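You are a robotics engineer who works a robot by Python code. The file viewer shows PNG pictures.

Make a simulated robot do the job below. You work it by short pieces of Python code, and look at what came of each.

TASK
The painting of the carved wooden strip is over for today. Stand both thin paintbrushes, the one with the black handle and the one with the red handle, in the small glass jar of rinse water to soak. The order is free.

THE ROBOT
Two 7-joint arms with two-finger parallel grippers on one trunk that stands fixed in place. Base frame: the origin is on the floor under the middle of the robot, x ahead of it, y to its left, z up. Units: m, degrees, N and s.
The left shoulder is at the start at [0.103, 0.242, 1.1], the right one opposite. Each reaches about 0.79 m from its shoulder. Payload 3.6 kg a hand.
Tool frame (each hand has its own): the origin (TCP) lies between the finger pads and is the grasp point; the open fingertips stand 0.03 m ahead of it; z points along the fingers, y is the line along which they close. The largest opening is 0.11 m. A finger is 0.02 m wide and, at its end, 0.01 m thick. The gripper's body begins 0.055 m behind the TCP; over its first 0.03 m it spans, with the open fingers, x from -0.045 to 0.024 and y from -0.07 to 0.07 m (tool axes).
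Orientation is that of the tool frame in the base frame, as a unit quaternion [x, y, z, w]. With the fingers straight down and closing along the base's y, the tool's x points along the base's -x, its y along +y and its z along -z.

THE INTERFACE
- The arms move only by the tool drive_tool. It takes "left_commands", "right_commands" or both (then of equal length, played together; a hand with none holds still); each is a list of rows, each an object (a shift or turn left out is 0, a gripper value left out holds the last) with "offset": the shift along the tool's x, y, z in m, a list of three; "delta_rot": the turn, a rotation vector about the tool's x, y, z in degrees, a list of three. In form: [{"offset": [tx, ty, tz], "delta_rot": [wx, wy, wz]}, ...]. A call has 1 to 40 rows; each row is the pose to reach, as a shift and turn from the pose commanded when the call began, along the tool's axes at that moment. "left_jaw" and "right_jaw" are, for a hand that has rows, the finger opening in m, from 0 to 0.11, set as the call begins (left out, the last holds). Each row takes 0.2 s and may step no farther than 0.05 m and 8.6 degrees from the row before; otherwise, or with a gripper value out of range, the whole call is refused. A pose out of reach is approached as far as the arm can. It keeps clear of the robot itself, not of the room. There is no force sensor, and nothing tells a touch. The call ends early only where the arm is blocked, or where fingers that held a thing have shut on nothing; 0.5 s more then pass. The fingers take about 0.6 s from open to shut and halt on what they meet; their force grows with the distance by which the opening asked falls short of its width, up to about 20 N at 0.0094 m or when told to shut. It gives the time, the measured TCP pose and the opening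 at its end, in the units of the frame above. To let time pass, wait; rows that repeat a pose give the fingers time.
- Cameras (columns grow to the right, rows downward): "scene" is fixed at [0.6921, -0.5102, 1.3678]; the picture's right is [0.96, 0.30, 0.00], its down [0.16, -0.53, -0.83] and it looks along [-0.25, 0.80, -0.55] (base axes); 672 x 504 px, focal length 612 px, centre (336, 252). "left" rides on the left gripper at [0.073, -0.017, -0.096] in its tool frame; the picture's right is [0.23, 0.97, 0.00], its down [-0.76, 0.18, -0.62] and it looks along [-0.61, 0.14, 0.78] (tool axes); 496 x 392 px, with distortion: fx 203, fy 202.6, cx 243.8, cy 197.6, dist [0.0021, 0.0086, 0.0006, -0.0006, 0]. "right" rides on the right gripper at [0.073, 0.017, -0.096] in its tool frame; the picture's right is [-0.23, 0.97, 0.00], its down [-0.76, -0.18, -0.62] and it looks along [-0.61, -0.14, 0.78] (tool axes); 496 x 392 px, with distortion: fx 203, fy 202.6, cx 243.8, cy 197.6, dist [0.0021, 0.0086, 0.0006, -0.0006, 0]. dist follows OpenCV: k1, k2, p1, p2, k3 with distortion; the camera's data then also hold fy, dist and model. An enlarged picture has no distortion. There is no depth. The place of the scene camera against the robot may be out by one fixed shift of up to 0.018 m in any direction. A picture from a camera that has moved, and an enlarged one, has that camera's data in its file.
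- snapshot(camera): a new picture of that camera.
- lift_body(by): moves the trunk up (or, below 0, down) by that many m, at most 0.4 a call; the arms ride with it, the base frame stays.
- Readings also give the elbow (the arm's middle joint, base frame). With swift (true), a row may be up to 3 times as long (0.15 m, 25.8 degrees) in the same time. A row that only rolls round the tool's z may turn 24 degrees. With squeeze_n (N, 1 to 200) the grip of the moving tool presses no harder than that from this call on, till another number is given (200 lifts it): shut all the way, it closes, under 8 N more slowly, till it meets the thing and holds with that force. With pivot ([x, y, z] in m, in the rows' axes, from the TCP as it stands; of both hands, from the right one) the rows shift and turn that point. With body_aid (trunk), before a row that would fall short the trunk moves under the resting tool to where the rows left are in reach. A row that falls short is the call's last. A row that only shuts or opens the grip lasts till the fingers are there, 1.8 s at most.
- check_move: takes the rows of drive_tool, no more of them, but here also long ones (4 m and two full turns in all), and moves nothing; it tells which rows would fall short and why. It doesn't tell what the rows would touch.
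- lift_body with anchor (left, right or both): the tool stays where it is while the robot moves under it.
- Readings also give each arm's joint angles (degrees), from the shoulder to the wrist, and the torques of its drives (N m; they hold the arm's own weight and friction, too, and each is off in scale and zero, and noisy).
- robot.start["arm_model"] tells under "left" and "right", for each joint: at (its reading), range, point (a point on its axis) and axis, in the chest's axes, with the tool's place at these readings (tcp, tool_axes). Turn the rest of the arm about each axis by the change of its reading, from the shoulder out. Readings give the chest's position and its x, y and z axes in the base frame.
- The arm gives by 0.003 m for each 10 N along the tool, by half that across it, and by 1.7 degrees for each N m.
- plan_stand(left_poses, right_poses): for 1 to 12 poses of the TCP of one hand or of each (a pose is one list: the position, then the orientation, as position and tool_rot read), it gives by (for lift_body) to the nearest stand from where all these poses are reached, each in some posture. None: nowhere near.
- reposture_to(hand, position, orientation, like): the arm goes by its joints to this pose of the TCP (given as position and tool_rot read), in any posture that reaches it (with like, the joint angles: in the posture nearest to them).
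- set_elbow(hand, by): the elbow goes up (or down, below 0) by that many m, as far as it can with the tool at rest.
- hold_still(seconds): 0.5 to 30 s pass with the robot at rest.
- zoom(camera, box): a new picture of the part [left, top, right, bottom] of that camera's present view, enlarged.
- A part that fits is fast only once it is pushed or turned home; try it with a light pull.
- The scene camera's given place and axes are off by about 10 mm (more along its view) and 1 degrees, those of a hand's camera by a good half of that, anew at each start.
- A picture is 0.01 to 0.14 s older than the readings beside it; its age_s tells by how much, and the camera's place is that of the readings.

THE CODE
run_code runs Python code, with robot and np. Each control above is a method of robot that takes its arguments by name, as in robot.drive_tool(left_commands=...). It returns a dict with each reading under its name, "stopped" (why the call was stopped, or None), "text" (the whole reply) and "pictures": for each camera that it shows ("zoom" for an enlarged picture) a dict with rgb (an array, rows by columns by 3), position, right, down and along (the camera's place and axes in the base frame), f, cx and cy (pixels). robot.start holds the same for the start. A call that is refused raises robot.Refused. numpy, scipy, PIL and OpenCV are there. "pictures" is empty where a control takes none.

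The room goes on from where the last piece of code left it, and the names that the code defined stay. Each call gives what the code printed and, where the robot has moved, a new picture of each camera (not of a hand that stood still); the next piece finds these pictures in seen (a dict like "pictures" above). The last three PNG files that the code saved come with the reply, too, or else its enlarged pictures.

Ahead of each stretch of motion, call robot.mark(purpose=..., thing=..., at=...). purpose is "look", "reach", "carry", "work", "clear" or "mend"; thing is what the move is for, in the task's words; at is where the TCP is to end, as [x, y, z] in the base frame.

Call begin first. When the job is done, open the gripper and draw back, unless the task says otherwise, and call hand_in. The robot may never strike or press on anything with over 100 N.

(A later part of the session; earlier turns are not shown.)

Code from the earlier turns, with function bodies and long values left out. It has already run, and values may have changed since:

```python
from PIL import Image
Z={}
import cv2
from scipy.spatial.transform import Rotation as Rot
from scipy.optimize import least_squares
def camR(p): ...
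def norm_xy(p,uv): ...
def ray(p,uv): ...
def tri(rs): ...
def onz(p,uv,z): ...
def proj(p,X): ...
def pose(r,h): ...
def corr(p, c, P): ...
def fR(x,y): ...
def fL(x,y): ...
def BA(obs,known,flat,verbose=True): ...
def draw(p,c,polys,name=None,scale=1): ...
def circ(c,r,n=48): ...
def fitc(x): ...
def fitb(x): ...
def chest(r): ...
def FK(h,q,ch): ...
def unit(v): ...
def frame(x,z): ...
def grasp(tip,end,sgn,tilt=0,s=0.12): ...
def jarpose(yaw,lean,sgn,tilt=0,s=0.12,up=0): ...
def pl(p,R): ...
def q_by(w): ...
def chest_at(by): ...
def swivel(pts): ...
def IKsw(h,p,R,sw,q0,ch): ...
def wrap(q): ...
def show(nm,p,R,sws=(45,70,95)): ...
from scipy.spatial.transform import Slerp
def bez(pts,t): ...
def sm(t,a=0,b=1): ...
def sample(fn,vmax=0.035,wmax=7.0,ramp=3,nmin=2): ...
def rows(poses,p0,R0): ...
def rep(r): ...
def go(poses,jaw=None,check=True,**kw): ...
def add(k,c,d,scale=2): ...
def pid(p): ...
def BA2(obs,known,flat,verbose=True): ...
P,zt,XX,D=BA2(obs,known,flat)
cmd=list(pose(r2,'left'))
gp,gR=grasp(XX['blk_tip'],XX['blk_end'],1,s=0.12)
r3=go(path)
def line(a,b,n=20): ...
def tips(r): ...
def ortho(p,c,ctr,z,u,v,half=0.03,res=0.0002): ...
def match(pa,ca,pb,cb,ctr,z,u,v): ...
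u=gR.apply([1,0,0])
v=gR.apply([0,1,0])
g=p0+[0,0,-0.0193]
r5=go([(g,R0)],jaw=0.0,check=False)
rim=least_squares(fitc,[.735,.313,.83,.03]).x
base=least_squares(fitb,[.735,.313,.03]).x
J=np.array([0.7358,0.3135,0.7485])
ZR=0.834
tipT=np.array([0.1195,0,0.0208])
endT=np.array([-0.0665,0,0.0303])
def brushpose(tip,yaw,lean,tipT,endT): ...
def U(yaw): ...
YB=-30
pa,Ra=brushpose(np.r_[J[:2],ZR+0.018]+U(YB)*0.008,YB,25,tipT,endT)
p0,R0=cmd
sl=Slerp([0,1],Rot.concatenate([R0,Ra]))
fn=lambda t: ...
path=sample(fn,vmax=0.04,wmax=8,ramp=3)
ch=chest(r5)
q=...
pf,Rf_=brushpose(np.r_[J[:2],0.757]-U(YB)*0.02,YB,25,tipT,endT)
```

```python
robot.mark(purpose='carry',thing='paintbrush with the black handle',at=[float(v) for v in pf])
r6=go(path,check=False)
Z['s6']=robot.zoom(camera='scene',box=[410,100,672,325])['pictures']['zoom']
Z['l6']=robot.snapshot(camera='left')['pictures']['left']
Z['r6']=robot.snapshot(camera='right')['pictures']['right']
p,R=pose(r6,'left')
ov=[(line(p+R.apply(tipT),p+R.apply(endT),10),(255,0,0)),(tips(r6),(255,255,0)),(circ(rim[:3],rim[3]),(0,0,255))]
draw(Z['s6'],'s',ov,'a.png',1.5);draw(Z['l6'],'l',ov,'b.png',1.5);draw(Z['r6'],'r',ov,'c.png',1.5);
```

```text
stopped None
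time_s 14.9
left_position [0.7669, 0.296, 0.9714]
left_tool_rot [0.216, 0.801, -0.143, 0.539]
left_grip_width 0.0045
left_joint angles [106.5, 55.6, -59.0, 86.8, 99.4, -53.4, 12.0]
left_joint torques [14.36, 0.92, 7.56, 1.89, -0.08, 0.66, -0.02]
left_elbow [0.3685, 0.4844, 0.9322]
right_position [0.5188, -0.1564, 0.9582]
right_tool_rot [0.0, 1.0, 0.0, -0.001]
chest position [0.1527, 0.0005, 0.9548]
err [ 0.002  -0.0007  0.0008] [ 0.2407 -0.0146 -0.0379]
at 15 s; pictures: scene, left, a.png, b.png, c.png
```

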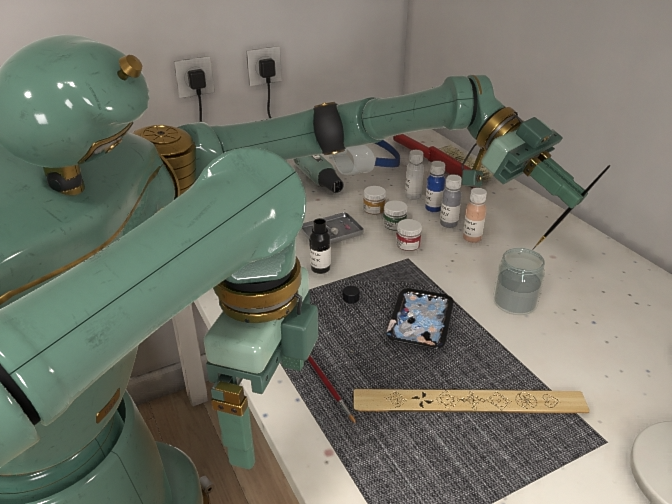

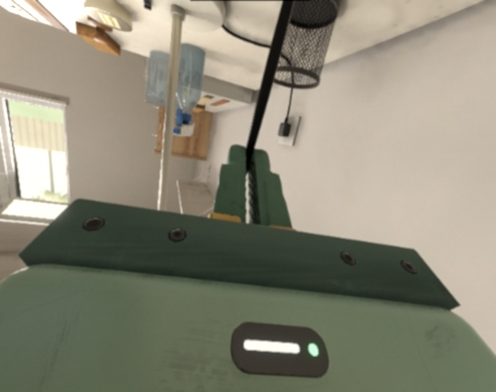

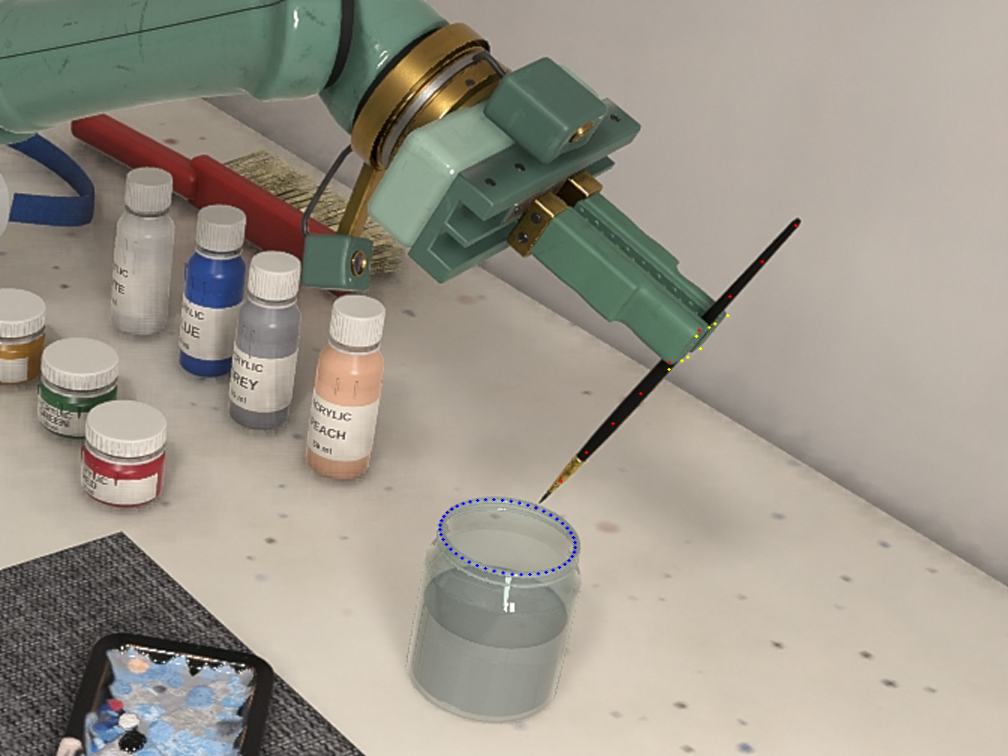

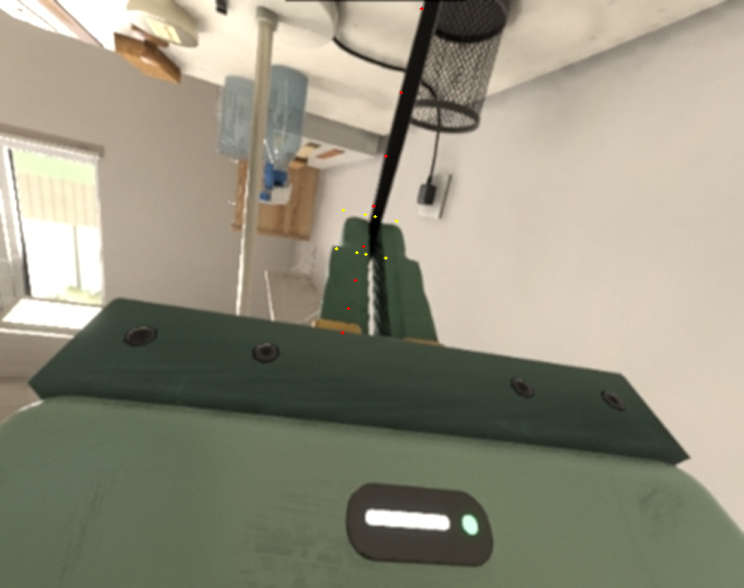

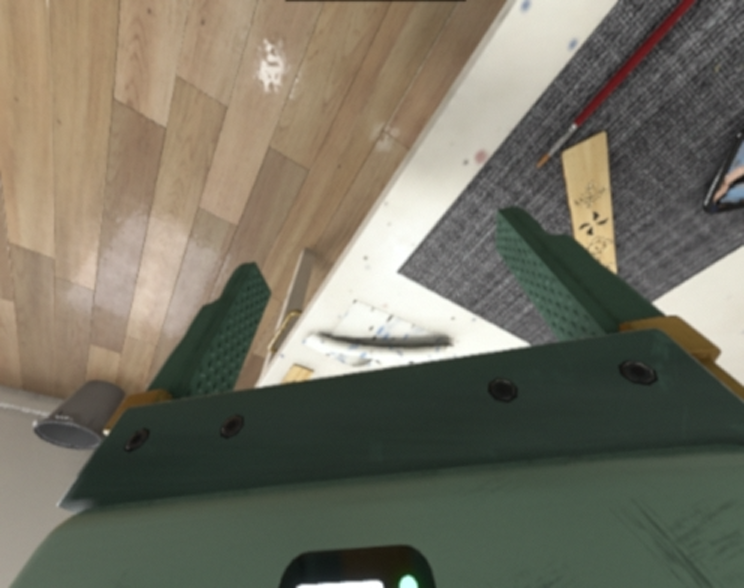

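```python
def sim(q,poses,ch,show=False,W=np.ones(7)):
    q=np.array(q,float);out=[]
    for p,R in poses:
        for it in range(20):
            t,Rt,pts,ax=FK('left',q,ch)
            e=np.r_[p-t,Rot.from_matrix(R.as_matrix()@Rt.T).as_rotvec()]
            Jm=np.vstack([np.cross(ax,t-pts).T,ax.T])
            dq=W*(Jm.T@np.linalg.solve((Jm*W)@Jm.T+1e-6*np.eye(6),e))
            q=q+np.degrees(dq)*min(1,0.05/(np.abs(dq).max()+1e-9))
        out.append((q.copy(),pts[3],swivel(pts)))
        if show: print(p,q.round(0),pts[3],round(swivel(pts)))
    return out
print(sim(r5['left_joint angles'],path,chest(r5))[-1], swivel(FK('left',r6['left_joint angles'],chest(r6))[2]))
p0,R0=cmd
ins=sample(lambda t:(p0+(pf-p0)*t,R0),vmax=0.018,ramp=2)
sim(r6['left_joint angles'],ins,chest(r6),True);
```

```text
(array([107.1298,  56.4045, -60.321 ,  87.5406,  99.5511, -52.2831,  12.2664]), array([0.3649, 0.488 , 0.9331]), np.float64(69.53300377617843)) 68.45643343430248
[0.7636 0.2975 0.9653] [105.  57. -59.  88.  99. -52.  12.] [0.3629 0.4886 0.9291] 69
[0.7609 0.299  0.9547] [104.  57. -59.  89.  98. -50.  12.] [0.3583 0.4918 0.9248] 70
[0.7568 0.3013 0.9389] [102.  59. -59.  91.  97. -48.  11.] [0.3514 0.4963 0.9188] 71
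[0.7528 0.3037 0.9231] [ 99.  60. -59.  92.  96. -46.  10.] [0.3446 0.5003 0.9131] 72
[0.7488 0.306  0.9072] [ 97.  61. -59.  94.  95. -43.   9.] [0.338  0.5039 0.9079] 74
[0.7447 0.3083 0.8914] [ 95.  62. -60.  95.  94. -41.   8.] [0.3316 0.5072 0.903 ] 75
[0.742  0.3099 0.8808] [ 93.  63. -60.  95.  93. -39.   8.] [0.3274 0.5091 0.9   ] 76
[0.7407 0.3107 0.8756] [ 93.  63. -60.  96.  93. -38.   7.] [0.3254 0.51   0.8985] 76
at 15 s; pictures: none, as the robot has not moved
```

```python
robot.mark(purpose='carry',thing='paintbrush with the black handle',at=[float(v) for v in pf])
pf=pf+[0,0,-0.001]
ins=sample(lambda t:(p0+(pf-p0)*t,R0),vmax=0.018,ramp=2)
r7=go(ins)
Z['s7']=robot.zoom(camera='scene',box=[430,160,650,325])['pictures']['zoom']
Z['s7b']=robot.zoom(camera='scene',box=[465,230,577,330])['pictures']['zoom']
Z['l7']=robot.snapshot(camera='left')['pictures']['left']
p,R=pose(r7,'left')
ov=[(line(p+R.apply(tipT),p+R.apply(endT),10),(255,0,0)),(tips(r7),(255,255,0)),(circ(rim[:3],rim[3]),(0,0,255))]
draw(Z['s7'],'s',ov,'a.png',1.5);draw(Z['l7'],'l',ov,'b.png',2);draw(Z['s7b'],'s',ov,'c.png',1.5);
```

```text
check: every row is in reach
stopped None
time_s 16.9
left_position [0.742, 0.3112, 0.8745]
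left_tool_rot [0.217, 0.801, -0.143, 0.539]
left_grip_width 0.0045
left_joint angles [93.4, 63.6, -60.8, 95.4, 93.3, -37.9, 7.0]
left_joint torques [12.31, 3.19, 8.36, 1.74, -0.06, 0.67, -0.01]
left_elbow [0.3254, 0.5075, 0.9004]
right_position [0.5187, -0.1564, 0.9584]
right_tool_rot [0.0, 1.0, 0.0, -0.001]
chest position [0.1528, 0.0006, 0.9543]
err [ 0.0013  0.0005 -0.0001] [ 0.3025 -0.0311 -0.1298]
at 17 s; pictures: scene, left, a.png, b.png, c.png
```

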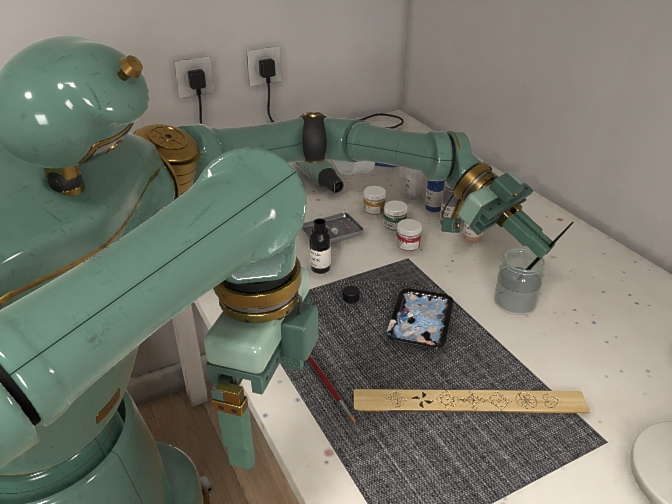

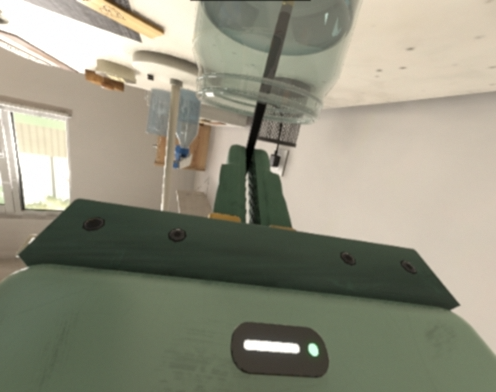

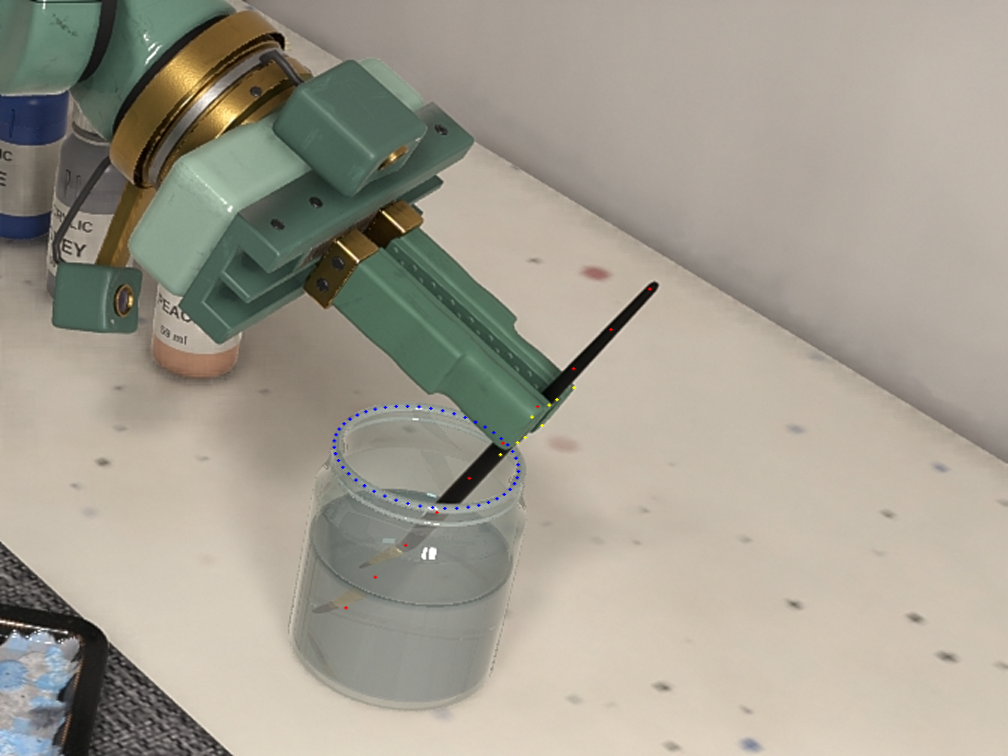

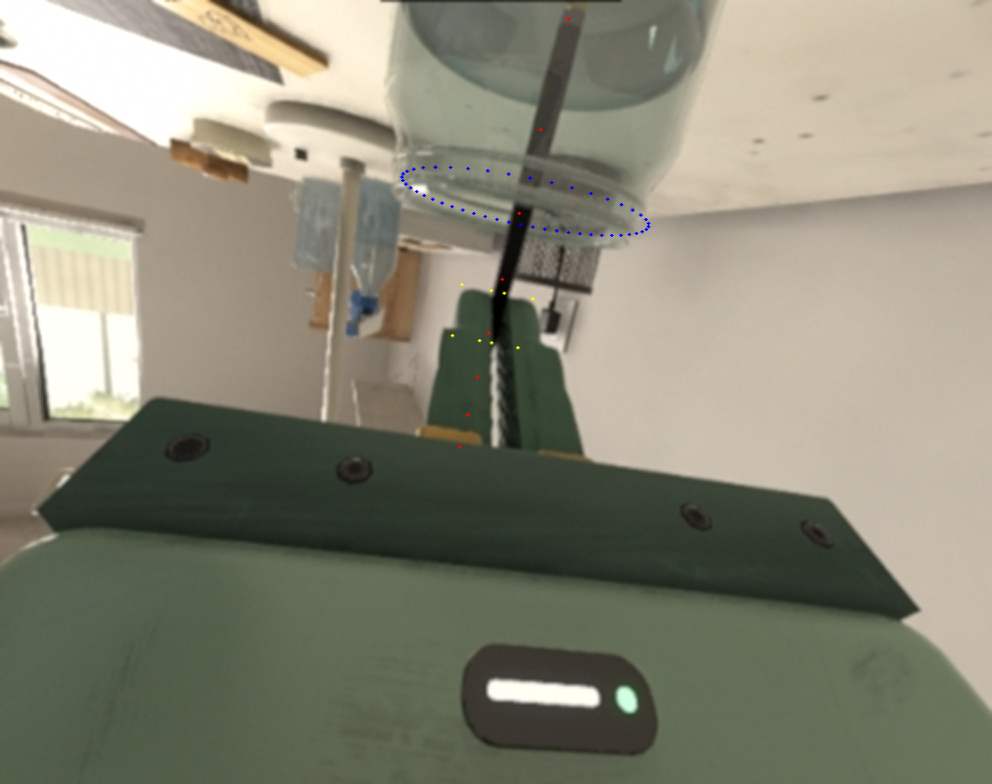

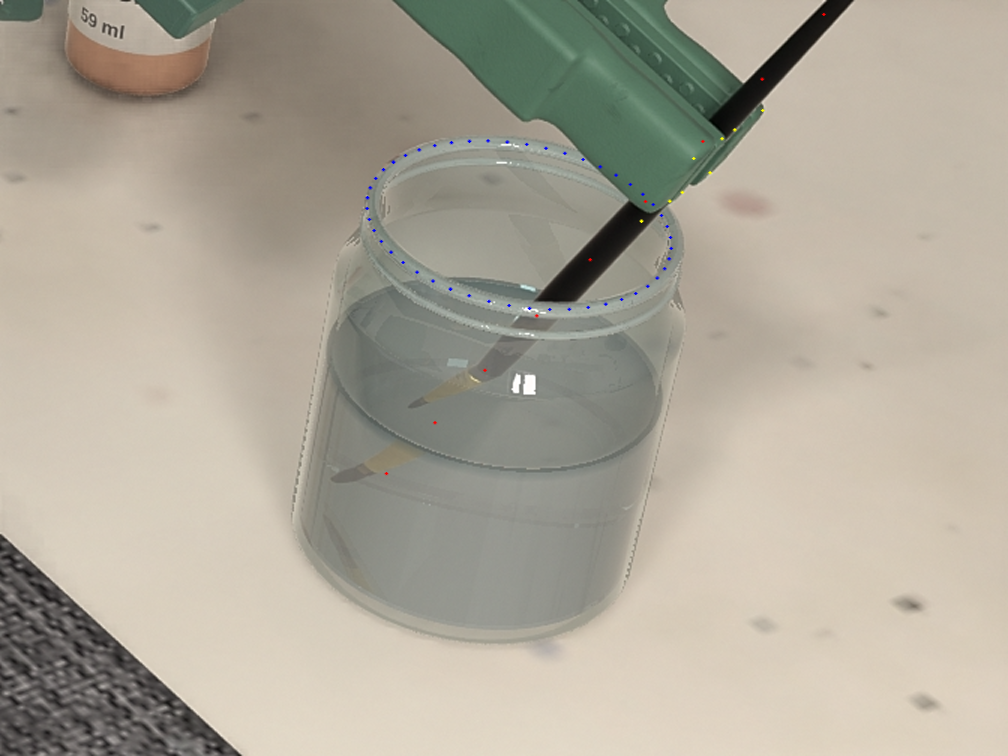

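```python
robot.mark(purpose='clear',thing='paintbrush with the black handle',at=[float(v) for v in cmd[0]])
r8=go([tuple(cmd)],jaw=0.03,check=False)
Z['s8']=robot.zoom(camera='scene',box=[430,160,650,325])['pictures']['zoom']
gp,gR=grasp(XX['red_tip'],XX['red_end'],-1,s=0.125);gp[2]=0.7797;print(gp)
p0,R0=cmd;h=gp+[0,0,0.02];sl=Slerp([0,1],Rot.concatenate([R0,gR]))
back=R0.apply([0,0,-1])
fn=lambda t:(bez([p0,p0+back*0.11+[0,0,0.02],h+[0.02,0.04,0.13],h],t),sl(sm(t,0.06,0.9)))
path=sample(fn,vmax=0.04,wmax=8,ramp=3)
o=sim(r8['left_joint angles'],path,chest(r8))
for (p,R),(q,e,s) in zip(path,o):
    ft=p+R.apply([0.01,0,0.03]);print(p,ft,round(np.linalg.norm(ft[:2]-J[:2]),3),'cam',p+R.apply([0.073,-0.017,-0.096]),q.round(0),e[2].round(3))
print(robot.check_move(left_commands=rows(path+[(gp,gR)],*cmd))['text'])
```

```text
stopped None
time_s 17.7
left_position [0.7425, 0.3109, 0.8746]
left_tool_rot [0.217, 0.802, -0.143, 0.538]
left_grip_width 0.0294
left_joint angles [93.4, 63.5, -60.8, 95.3, 93.4, -38.0, 7.0]
left_joint torques [12.4, 3.92, 8.64, 1.93, -0.1, 0.72, -0.02]
left_elbow [0.326, 0.5069, 0.9008]
right_position [0.5188, -0.1564, 0.9583]
right_tool_rot [0.0, 1.0, 0.0, -0.001]
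chest position [0.1529, 0.0005, 0.9543]
err [0.0018 0.0002 0.    ] [ 0.3436  0.1225 -0.1217]
[0.4718 0.0846 0.7797]
[0.7333 0.3142 0.8794] [0.7541 0.3022 0.8589] 0.022 cam [0.624  0.3577 0.8479] [ 93.  65. -61.  97.  94. -38.   8.] 0.902
[0.717  0.3177 0.8886] [0.7378 0.3057 0.8679] 0.008 cam [0.6077 0.3613 0.8573] [ 93.  68. -60. 101.  94. -38.  10.] 0.909
[0.6938 0.3151 0.8985] [0.7138 0.3035 0.8769] 0.024 cam [0.5839 0.3603 0.8722] [ 95.  71. -60. 106.  95. -43.  14.] 0.918
[0.6689 0.305  0.906 ] [0.687  0.2943 0.8824] 0.052 cam [0.5582 0.3533 0.89  ] [ 99.  73. -61. 111.  97. -52.  20.] 0.927
[0.6478 0.2921 0.91  ] [0.6639 0.2826 0.8844] 0.078 cam [0.5373 0.3431 0.9056] [103.  72. -61. 114. 101. -62.  26.] 0.934
[0.629  0.2778 0.9118] [0.6427 0.2696 0.8845] 0.103 cam [0.5196 0.3308 0.9197] [107.  71. -62. 116. 105. -72.  32.] 0.941
[0.6114 0.2626 0.9121] [0.6227 0.2559 0.8833] 0.127 cam [0.5043 0.3168 0.9323] [111.  68. -64. 118. 110. -82.  38.] 0.948
[0.5948 0.2465 0.911 ] [0.6035 0.2415 0.881 ] 0.151 cam [0.491  0.3012 0.9434] [115.  65. -66. 119. 115. -91.  44.] 0.957
[0.5789 0.2298 0.9085] [0.585  0.2266 0.8777] 0.174 cam [0.4793 0.2841 0.9528] [119.  62. -69. 119. 121. -98.  50.] 0.967
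[0.5634 0.2124 0.9047] [0.5669 0.211  0.8733] 0.198 cam [0.4689 0.2655 0.9602] [ 122.   58.  -72.  120.  126. -104.   56.] 0.979
[0.5482 0.1942 0.8992] [0.5491 0.1947 0.8676] 0.221 cam [0.4595 0.2454 0.9653] [ 125.   54.  -76.  120.  132. -109.   62.] 0.991
[0.5331 0.1752 0.8918] [0.5316 0.1776 0.8603] 0.245 cam [0.4509 0.2237 0.9675] [ 128.   49.  -80.  119.  136. -112.   67.] 1.002
[0.518  0.1552 0.8818] [0.5143 0.1594 0.8507] 0.27 cam [0.4426 0.2006 0.9659] [ 130.   44.  -83.  119.  140. -114.   71.] 1.012
[0.5028 0.1339 0.8677] [0.4972 0.1397 0.8371] 0.295 cam [0.4338 0.176  0.9587] [ 131.   40.  -86.  119.  143. -115.   74.] 1.018
[0.4877 0.1114 0.8469] [0.4808 0.1182 0.8168] 0.321 cam [0.4233 0.151  0.9423] [ 129.   35.  -88.  119.  142. -113.   78.] 1.015
[0.478  0.0957 0.8252] [0.4709 0.1028 0.7952] 0.338 cam [0.4143 0.1351 0.9212] [ 127.   32.  -89.  121.  138. -111.   80.] 1.004
[0.4735 0.0877 0.8086] [0.4664 0.0947 0.7786] 0.347 cam [0.4097 0.127  0.9046] [ 125.   31.  -90.  122.  135. -109.   81.] 0.994
[0.4718 0.0846 0.7997] [0.4647 0.0916 0.7697] 0.35 cam [0.408  0.1239 0.8957] [ 123.   30.  -90.  122.  133. -109.   82.] 0.988
every row is in reach
at 18 s; pictures: scene, left, 247_zoom.png
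```

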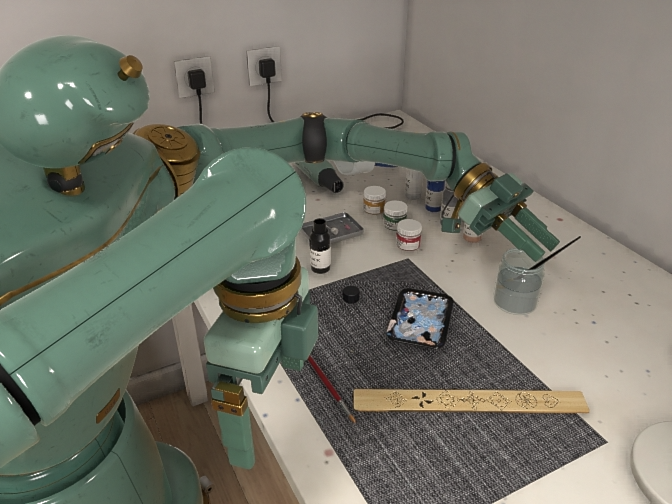

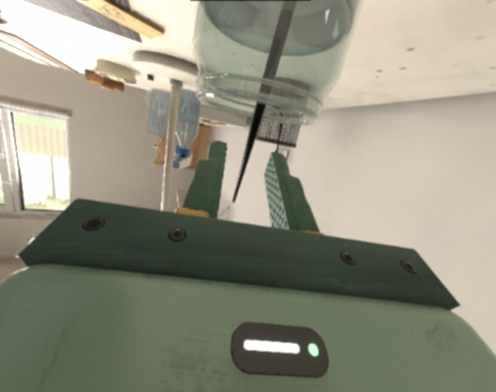

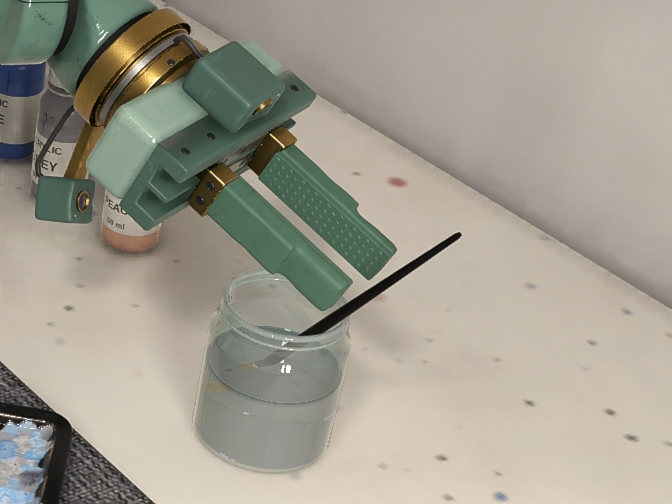

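```python
robot.mark(purpose='reach',thing='paintbrush with the red handle',at=[float(v) for v in gp])
r9=go(path,check=False)
Z['l9']=robot.zoom(camera='left',box=[140,30,380,220])['pictures']['zoom']
Z['s9']=robot.zoom(camera='scene',box=[255,302,415,422])['pictures']['zoom']
Z['s9j']=robot.zoom(camera='scene',box=[460,210,612,324])['pictures']['zoom']
ov=[(line(XX['red_tip'],XX['red_end']),(0,255,255)),(tips(r9),(255,255,0))]
draw(Z['l9'],'l',ov,'a.png',2);draw(Z['s9'],'s',ov,'b.png',1.5);draw(Z['s9j'],'s',[(circ(rim[:3],rim[3]),(0,0,255))],'c.png',1.5)
u=gR.apply([1,0,0]);v=gR.apply([0,1,0])
for a,b in [(0.02,0.018),(0.02,-0.018),(0.02,0.045),(0.0,0.05),(0.035,0.03)]:
    print(match(Z['red'],'s',Z['l9'],'l',gp+a*u+b*v,0.7495,u,v))
```

```text
stopped None
time_s 21.7
left_position [0.4715, 0.0859, 0.8]
left_tool_rot [0.383, 0.924, 0.001, 0.0]
left_grip_width 0.0294
left_joint angles [124.6, 30.5, -91.1, 122.4, 133.3, -107.7, 81.0]
left_joint torques [11.62, 0.7, 7.37, -0.2, 0.0, 0.02, -0.11]
left_elbow [0.4513, 0.376, 0.9913]
right_position [0.5187, -0.1566, 0.9584]
right_tool_rot [0.0, 1.0, 0.0, -0.001]
chest position [0.1527, 0.0004, 0.9544]
err [-0.0003  0.0013  0.0003] [ 0.1059 -0.0436 -0.2591]
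(0.95, array([0.0002, 0.    ]), array([0.4702, 0.1114, 0.7497]), np.float64(0.0))
(0.96, array([ 0.0002, -0.0002]), array([0.4448, 0.0858, 0.7496]), np.float64(0.0001))
(0.98, array([0.0002, 0.0002]), array([0.4893, 0.1306, 0.7496]), np.float64(0.0001))
(0.95, array([0.    , 0.0002]), array([0.5071, 0.1201, 0.7495]), np.float64(0.0001))
(0.97, array([0.0002, 0.    ]), array([0.468 , 0.1305, 0.7497]), np.float64(0.0))
at 22 s; pictures: scene, left, a.png, b.png, c.png
```

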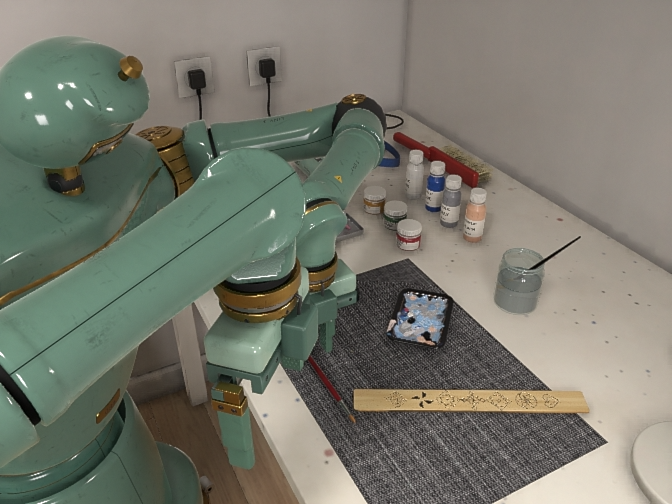

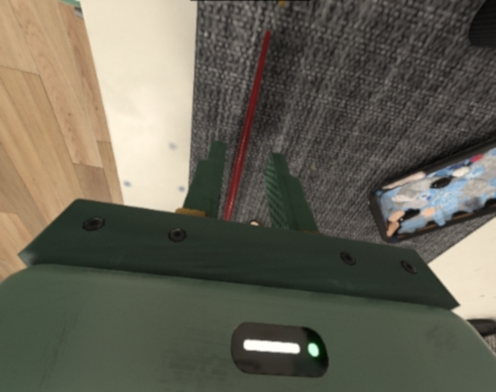

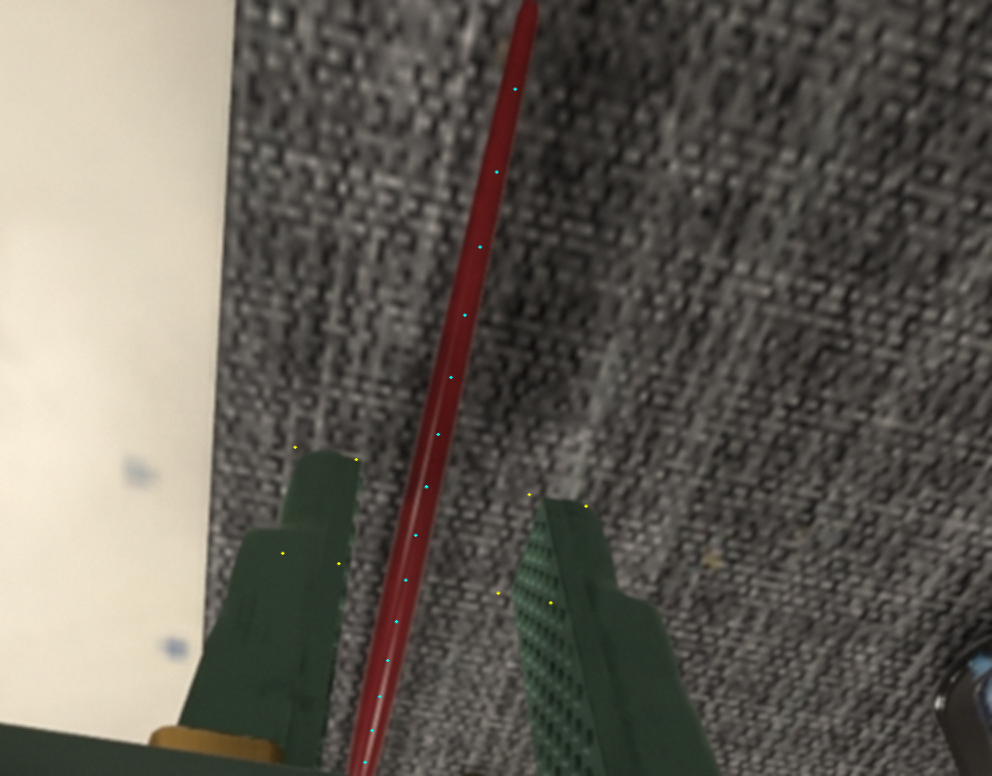

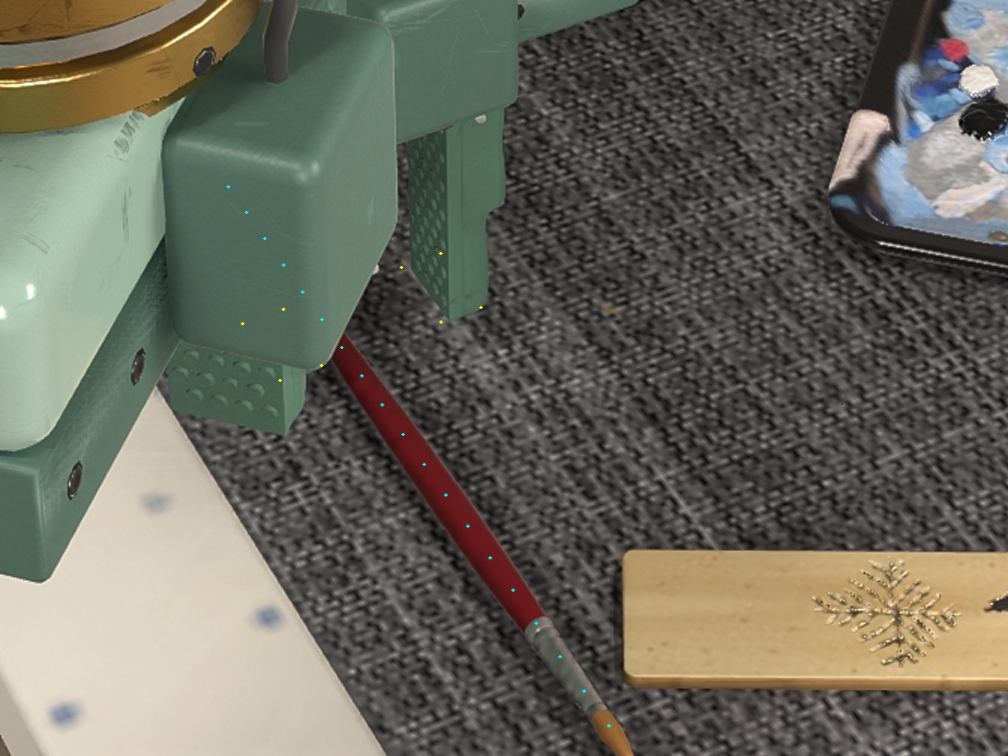

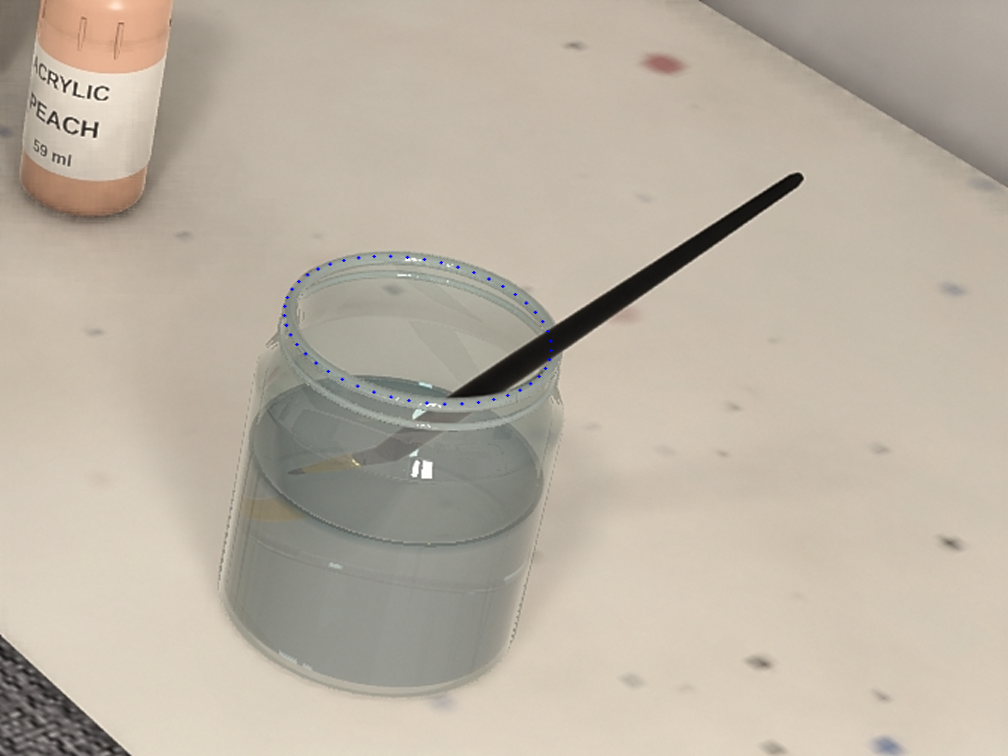

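```python
p0,R0=cmd;g=p0+[0,0,-0.0198]+R0.apply([0,-0.0017,0])
robot.mark(purpose='reach',thing='paintbrush with the red handle',at=[float(v) for v in g])
r10=go(sample(lambda t:(p0+(g-p0)*t,R0),vmax=0.009,ramp=1),check=False)
r11=go([(g,R0)],jaw=0.0,check=False)
Z['l11']=robot.zoom(camera='left',box=[130,0,390,205])['pictures']['zoom']
Z['s11']=robot.zoom(camera='scene',box=[255,312,415,432])['pictures']['zoom']
Z['r11']=robot.zoom(camera='right',box=[336,0,496,126])['pictures']['zoom']
ov=[(line(XX['red_tip'],XX['red_end']),(0,255,255)),(tips(r11),(255,255,0))]
draw(Z['l11'],'l',ov,'a.png',1.5);draw(Z['s11'],'s',ov,'b.png',1.2);draw(Z['r11'],'r',ov,'c.png',1.5);
```

```text
stopped None
time_s 22.8
left_position [0.4719, 0.0856, 0.7821]
left_tool_rot [0.383, 0.924, 0.0, 0.001]
left_grip_width 0.0294
left_joint angles [122.0, 30.3, -92.1, 122.8, 129.5, -106.5, 81.0]
left_joint torques [10.47, -0.43, 5.95, 0.01, 0.15, 0.2, -0.1]
left_elbow [0.4542, 0.3737, 0.9786]
right_position [0.5184, -0.1565, 0.9586]
right_tool_rot [0.0, 1.0, 0.0, 0.0]
chest position [0.1524, 0.0005, 0.9546]
err [0.0013 0.0022 0.0022] [-0.0436 -0.1059 -0.2591]
stopped None
time_s 28.0
left_position [0.4715, 0.0851, 0.7821]
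left_tool_rot [0.383, 0.924, -0.001, 0.002]
left_grip_width 0.0065
left_joint angles [122.0, 30.3, -92.1, 122.8, 129.5, -106.4, 81.0]
left_joint torques [10.86, 0.35, 5.54, -0.04, -0.08, -0.18, -0.07]
left_elbow [0.4542, 0.3737, 0.9786]
right_position [0.5185, -0.1567, 0.9584]
right_tool_rot [0.0, 1.0, 0.001, 0.0]
chest position [0.1524, 0.0003, 0.9545]
err [0.0009 0.0017 0.0022] [-0.1932 -0.1682 -0.2591]
at 29 s; pictures: scene, left, a.png, b.png, c.png
```

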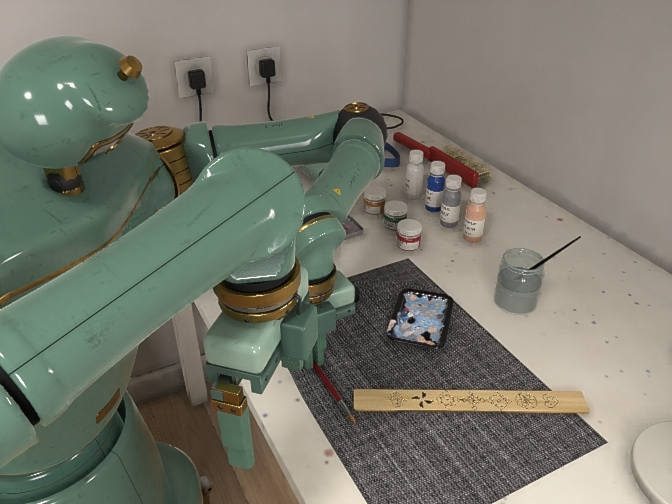

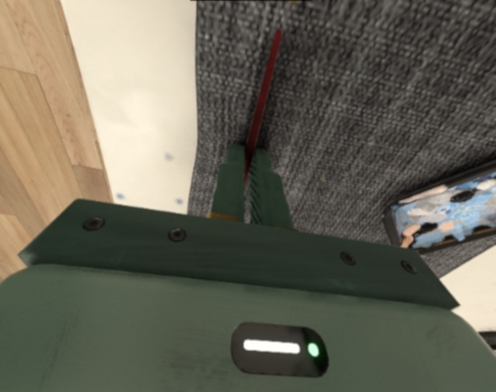

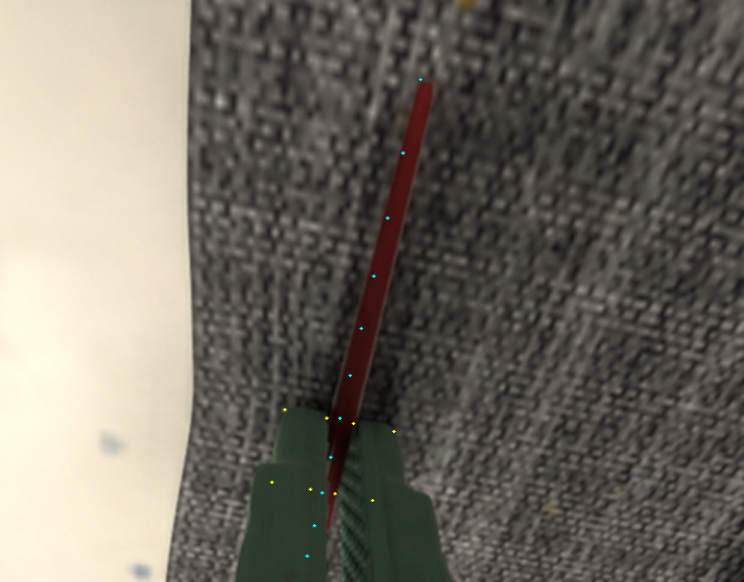

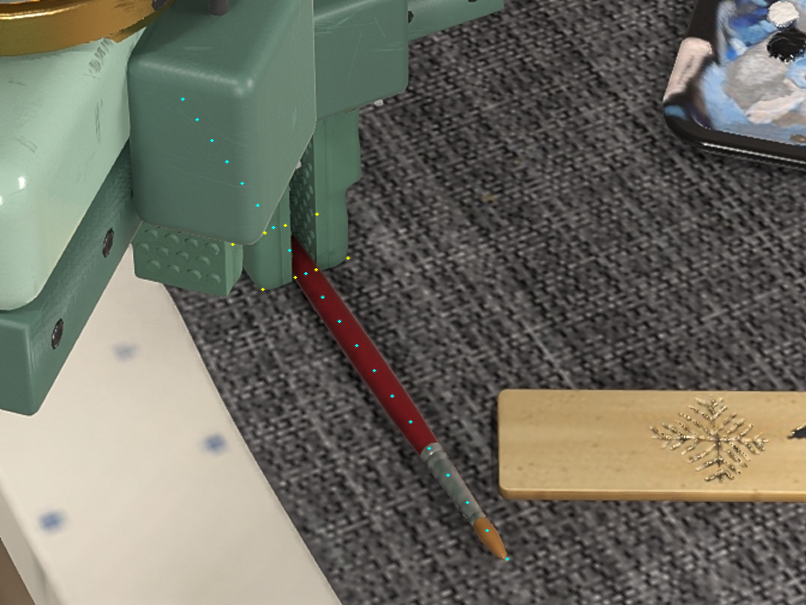

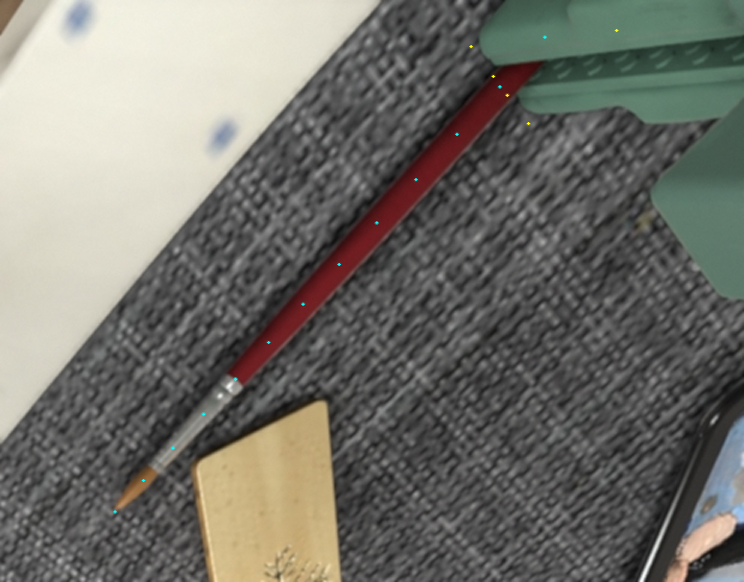

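```python
p0,R0=cmd;g=p0+[0,0,0.025]
robot.mark(purpose='carry',thing='paintbrush with the red handle',at=[float(v) for v in g])
r12=go(sample(lambda t:(p0+(g-p0)*t,R0),vmax=0.011,ramp=1),check=False)
Z['l12']=robot.zoom(camera='left',box=[130,0,390,205])['pictures']['zoom']
Z['s12']=robot.zoom(camera='scene',box=[255,312,415,432])['pictures']['zoom']
Z['r12']=robot.zoom(camera='right',box=[336,0,496,126])['pictures']['zoom']
ov=[(tips(r12),(255,255,0))]
draw(Z['l12'],'l',ov,'a.png',1.5);draw(Z['s12'],'s',ov,'b.png',1.5);draw(Z['r12'],'r',ov,'c.png',1.5);
```

```text
stopped None
time_s 30.8
left_position [0.4715, 0.0838, 0.8069]
left_tool_rot [0.383, 0.924, 0.0, 0.001]
left_grip_width 0.0064
left_joint angles [125.9, 30.1, -91.2, 122.1, 134.3, -107.4, 80.9]
left_joint torques [11.93, -0.03, 7.14, -0.46, -0.04, -0.01, -0.06]
left_elbow [0.4491, 0.3731, 0.9998]
right_position [0.5188, -0.1566, 0.9583]
right_tool_rot [0.0, 1.0, 0.0, -0.001]
chest position [0.1527, 0.0005, 0.9544]
err [0.0009 0.0004 0.002 ] [-0.0436 -0.1059 -0.2591]
at 31 s; pictures: scene, left, a.png, b.png, c.png
```

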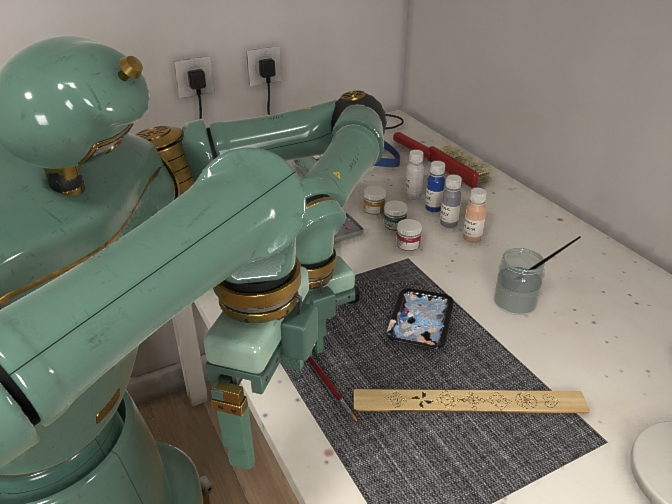

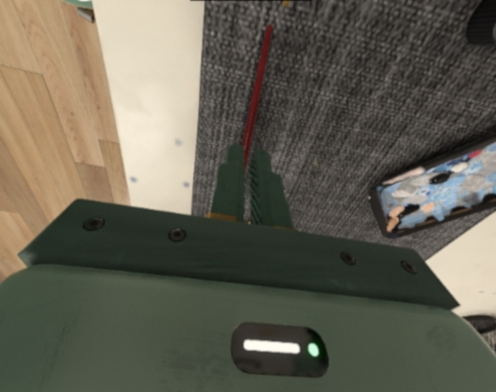

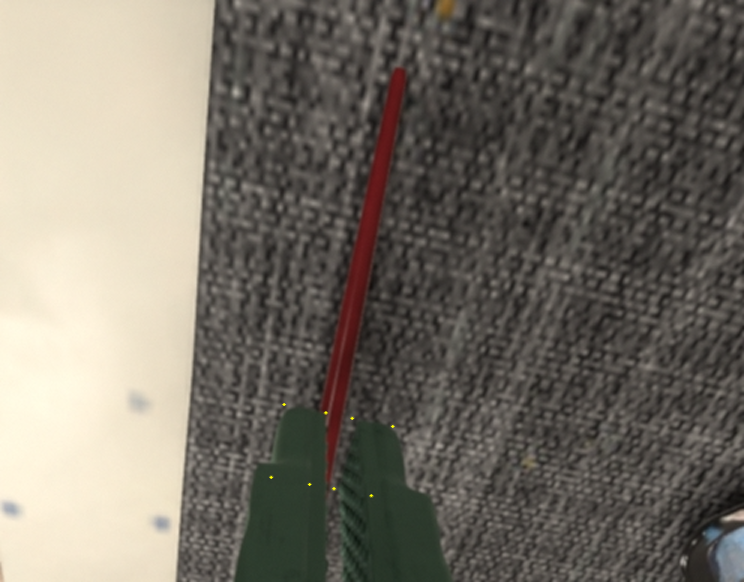

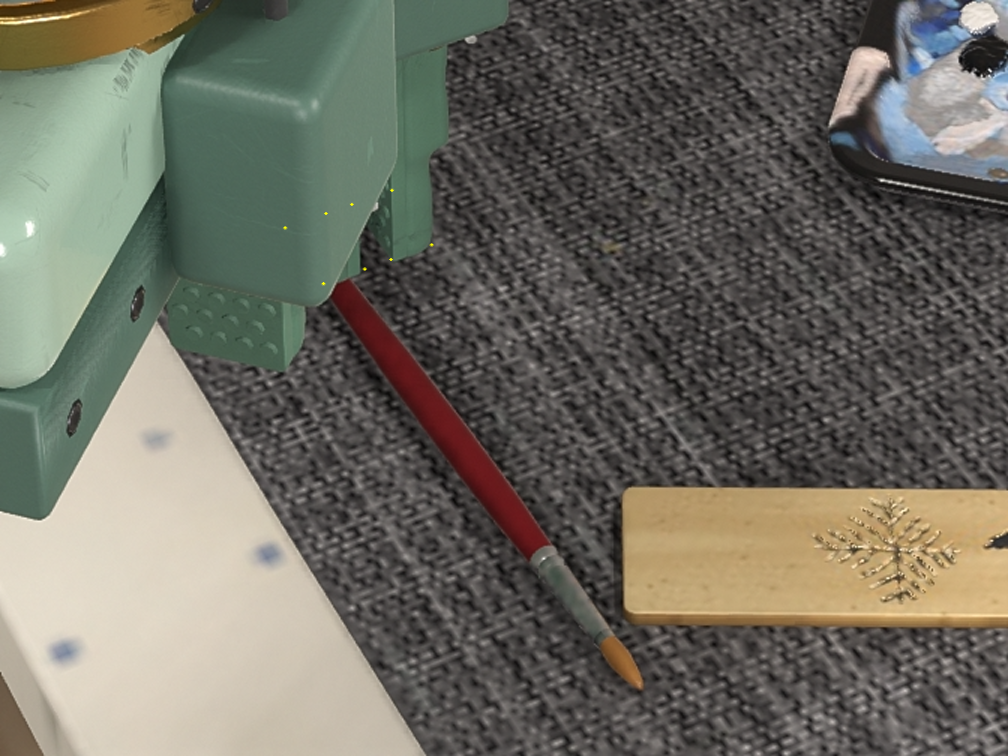

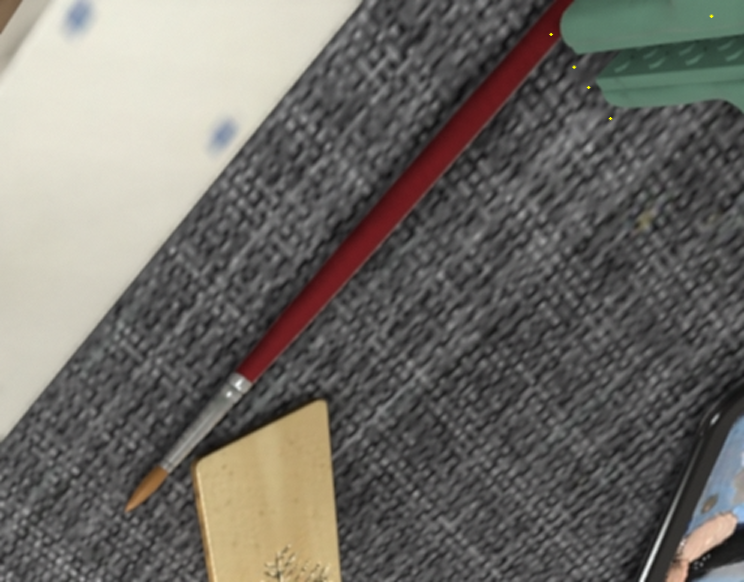

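```python
for r in (r10,r11,r12): print(r['text'][:160].replace('\n',' | '),'...',r['text'][-200:].replace('\n',' | '))
s=robot.zoom(camera='left',box=[205,120,295,191]);print(s['text']);Z['l12b']=s['pictures']['zoom']
def T(*a): return tri([ray(corr(Z[k],c,P),(np.array(uv)+.5)/sc-.5) for k,c,uv,sc in a])
print('r9 corner -x',T(('s9','s',(449,318),1.5),('l9','l',(514,594),2)))
print('r9 corner +x',T(('s9','s',(410,262),1.5),('l9','l',(541,499),2)))
print('r3 corner -x',T(('s3','s',(578,432),1.5),('l3','l',(526,596),2)))
print('red end',T(('red','s',(258,68),1.5),('l12','l',(399,69),1.5)))
print('red tip',T(('s12','s',(642,688),1.5),('r12','r',(126,511),1.5)))
for a,b in [(0.02,0.025),(0.02,0.045),(0.035,0.03)]:
    for k in ['l11','l12']: print(k,match(Z['red'],'s',Z[k],'l',gp+a*u+b*v,0.7495,u,v))
def crop(k,box,s): 
    im=Z[k]['rgb'][box[1]:box[3],box[0]:box[2]];im=(255*(im/255.)**0.7).astype('u1');return cv2.resize(im,None,fx=s,fy=s,interpolation=cv2.INTER_CUBIC)
Image.fromarray(crop('s11',[170,160,330,290],6)).save('a.png')
Image.fromarray(crop('r11',[280,0,440,120],6)).save('b.png')
Image.fromarray(crop('l12b',[0,0,496,388],2)).save('c.png')
```

```text
time_s: 22.8 | left_position: [0.4719, 0.0856, 0.7821] | left_tool_rot: [0.383, 0.924, 0.0, 0.001] | left_grip_width: 0.0294 | left_joint angles: [122.0, 30.3, -92.1, 1 ... out the tool's z of: [290.0, -140.0] | trunk travel left (down, up): [-0.067, 0.696] | chest position: [0.1524, 0.0005, 0.9546] | chest axes: [[0.9061, 0.0, -0.4231], [0.0, 1.0, 0.0], [0.4231, 0.0, 0.9061]]
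time_s: 28.0 | left_position: [0.4715, 0.0851, 0.7821] | left_tool_rot: [0.383, 0.924, -0.001, 0.002] | left_grip_width: 0.0065 | left_joint angles: [122.0, 30.3, -92.1 ... tool's z of: [290.0, -140.0] | trunk travel left (down, up): [-0.067, 0.696] | chest position: [0.1524, 0.0003, 0.9545] | chest axes: [[0.906, 0.0001, -0.4233], [0.0, 1.0, 0.0002], [0.4233, -0.0002, 0.906]]
time_s: 30.8 | left_position: [0.4715, 0.0838, 0.8069] | left_tool_rot: [0.383, 0.924, 0.0, 0.001] | left_grip_width: 0.0064 | left_joint angles: [125.9, 30.1, -91.2, 1 ... out the tool's z of: [290.0, -130.0] | trunk travel left (down, up): [-0.067, 0.696] | chest position: [0.1527, 0.0005, 0.9544] | chest axes: [[0.9058, 0.0, -0.4236], [0.0, 1.0, 0.0], [0.4236, 0.0, 0.9058]]
5.45 times; it has an f, cx and cy of its own
r9 corner -x (array([0.4905, 0.0914, 0.7699]), [np.float64(0.0003070178307966248), np.float64(0.0003070178307966213)])
r9 corner +x (array([0.4764, 0.1048, 0.7707]), [np.float64(0.0001057635094813678), np.float64(0.00010576350948139464)])
r3 corner -x (array([ 0.6653, -0.0236,  0.7703]), [np.float64(0.00017146934952453016), np.float64(0.0001714693495247113)])
red end (array([0.4185, 0.1353, 0.7524]), [np.float64(0.0007455061316836282), np.float64(0.0007455061316837742)])
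red tip (array([ 0.5614, -0.0001,  0.7536]), [np.float64(6.336845141576673e-05), np.float64(6.336845141591589e-05)])
l11 (0.95, array([-0.0004, -0.0006]), array([0.4752, 0.1162, 0.7492]), np.float64(0.0003))
l12 (0.97, array([ 0.0012, -0.0008]), array([0.4745, 0.1162, 0.7504]), np.float64(0.0005))
l11 (0.96, array([-0.0002, -0.0004]), array([0.4892, 0.1305, 0.7494]), np.float64(0.0002))
l12 (0.98, array([ 0.0012, -0.0008]), array([0.4885, 0.1303, 0.7505]), np.float64(0.0004))
l11 (0.98, array([-0.0002, -0.0006]), array([0.4679, 0.1303, 0.7494]), np.float64(0.0003))
l12 (0.98, array([ 0.0012, -0.001 ]), array([0.4673, 0.1301, 0.7505]), np.float64(0.0006))
at 31 s; pictures: a.png, b.png, c.png
```

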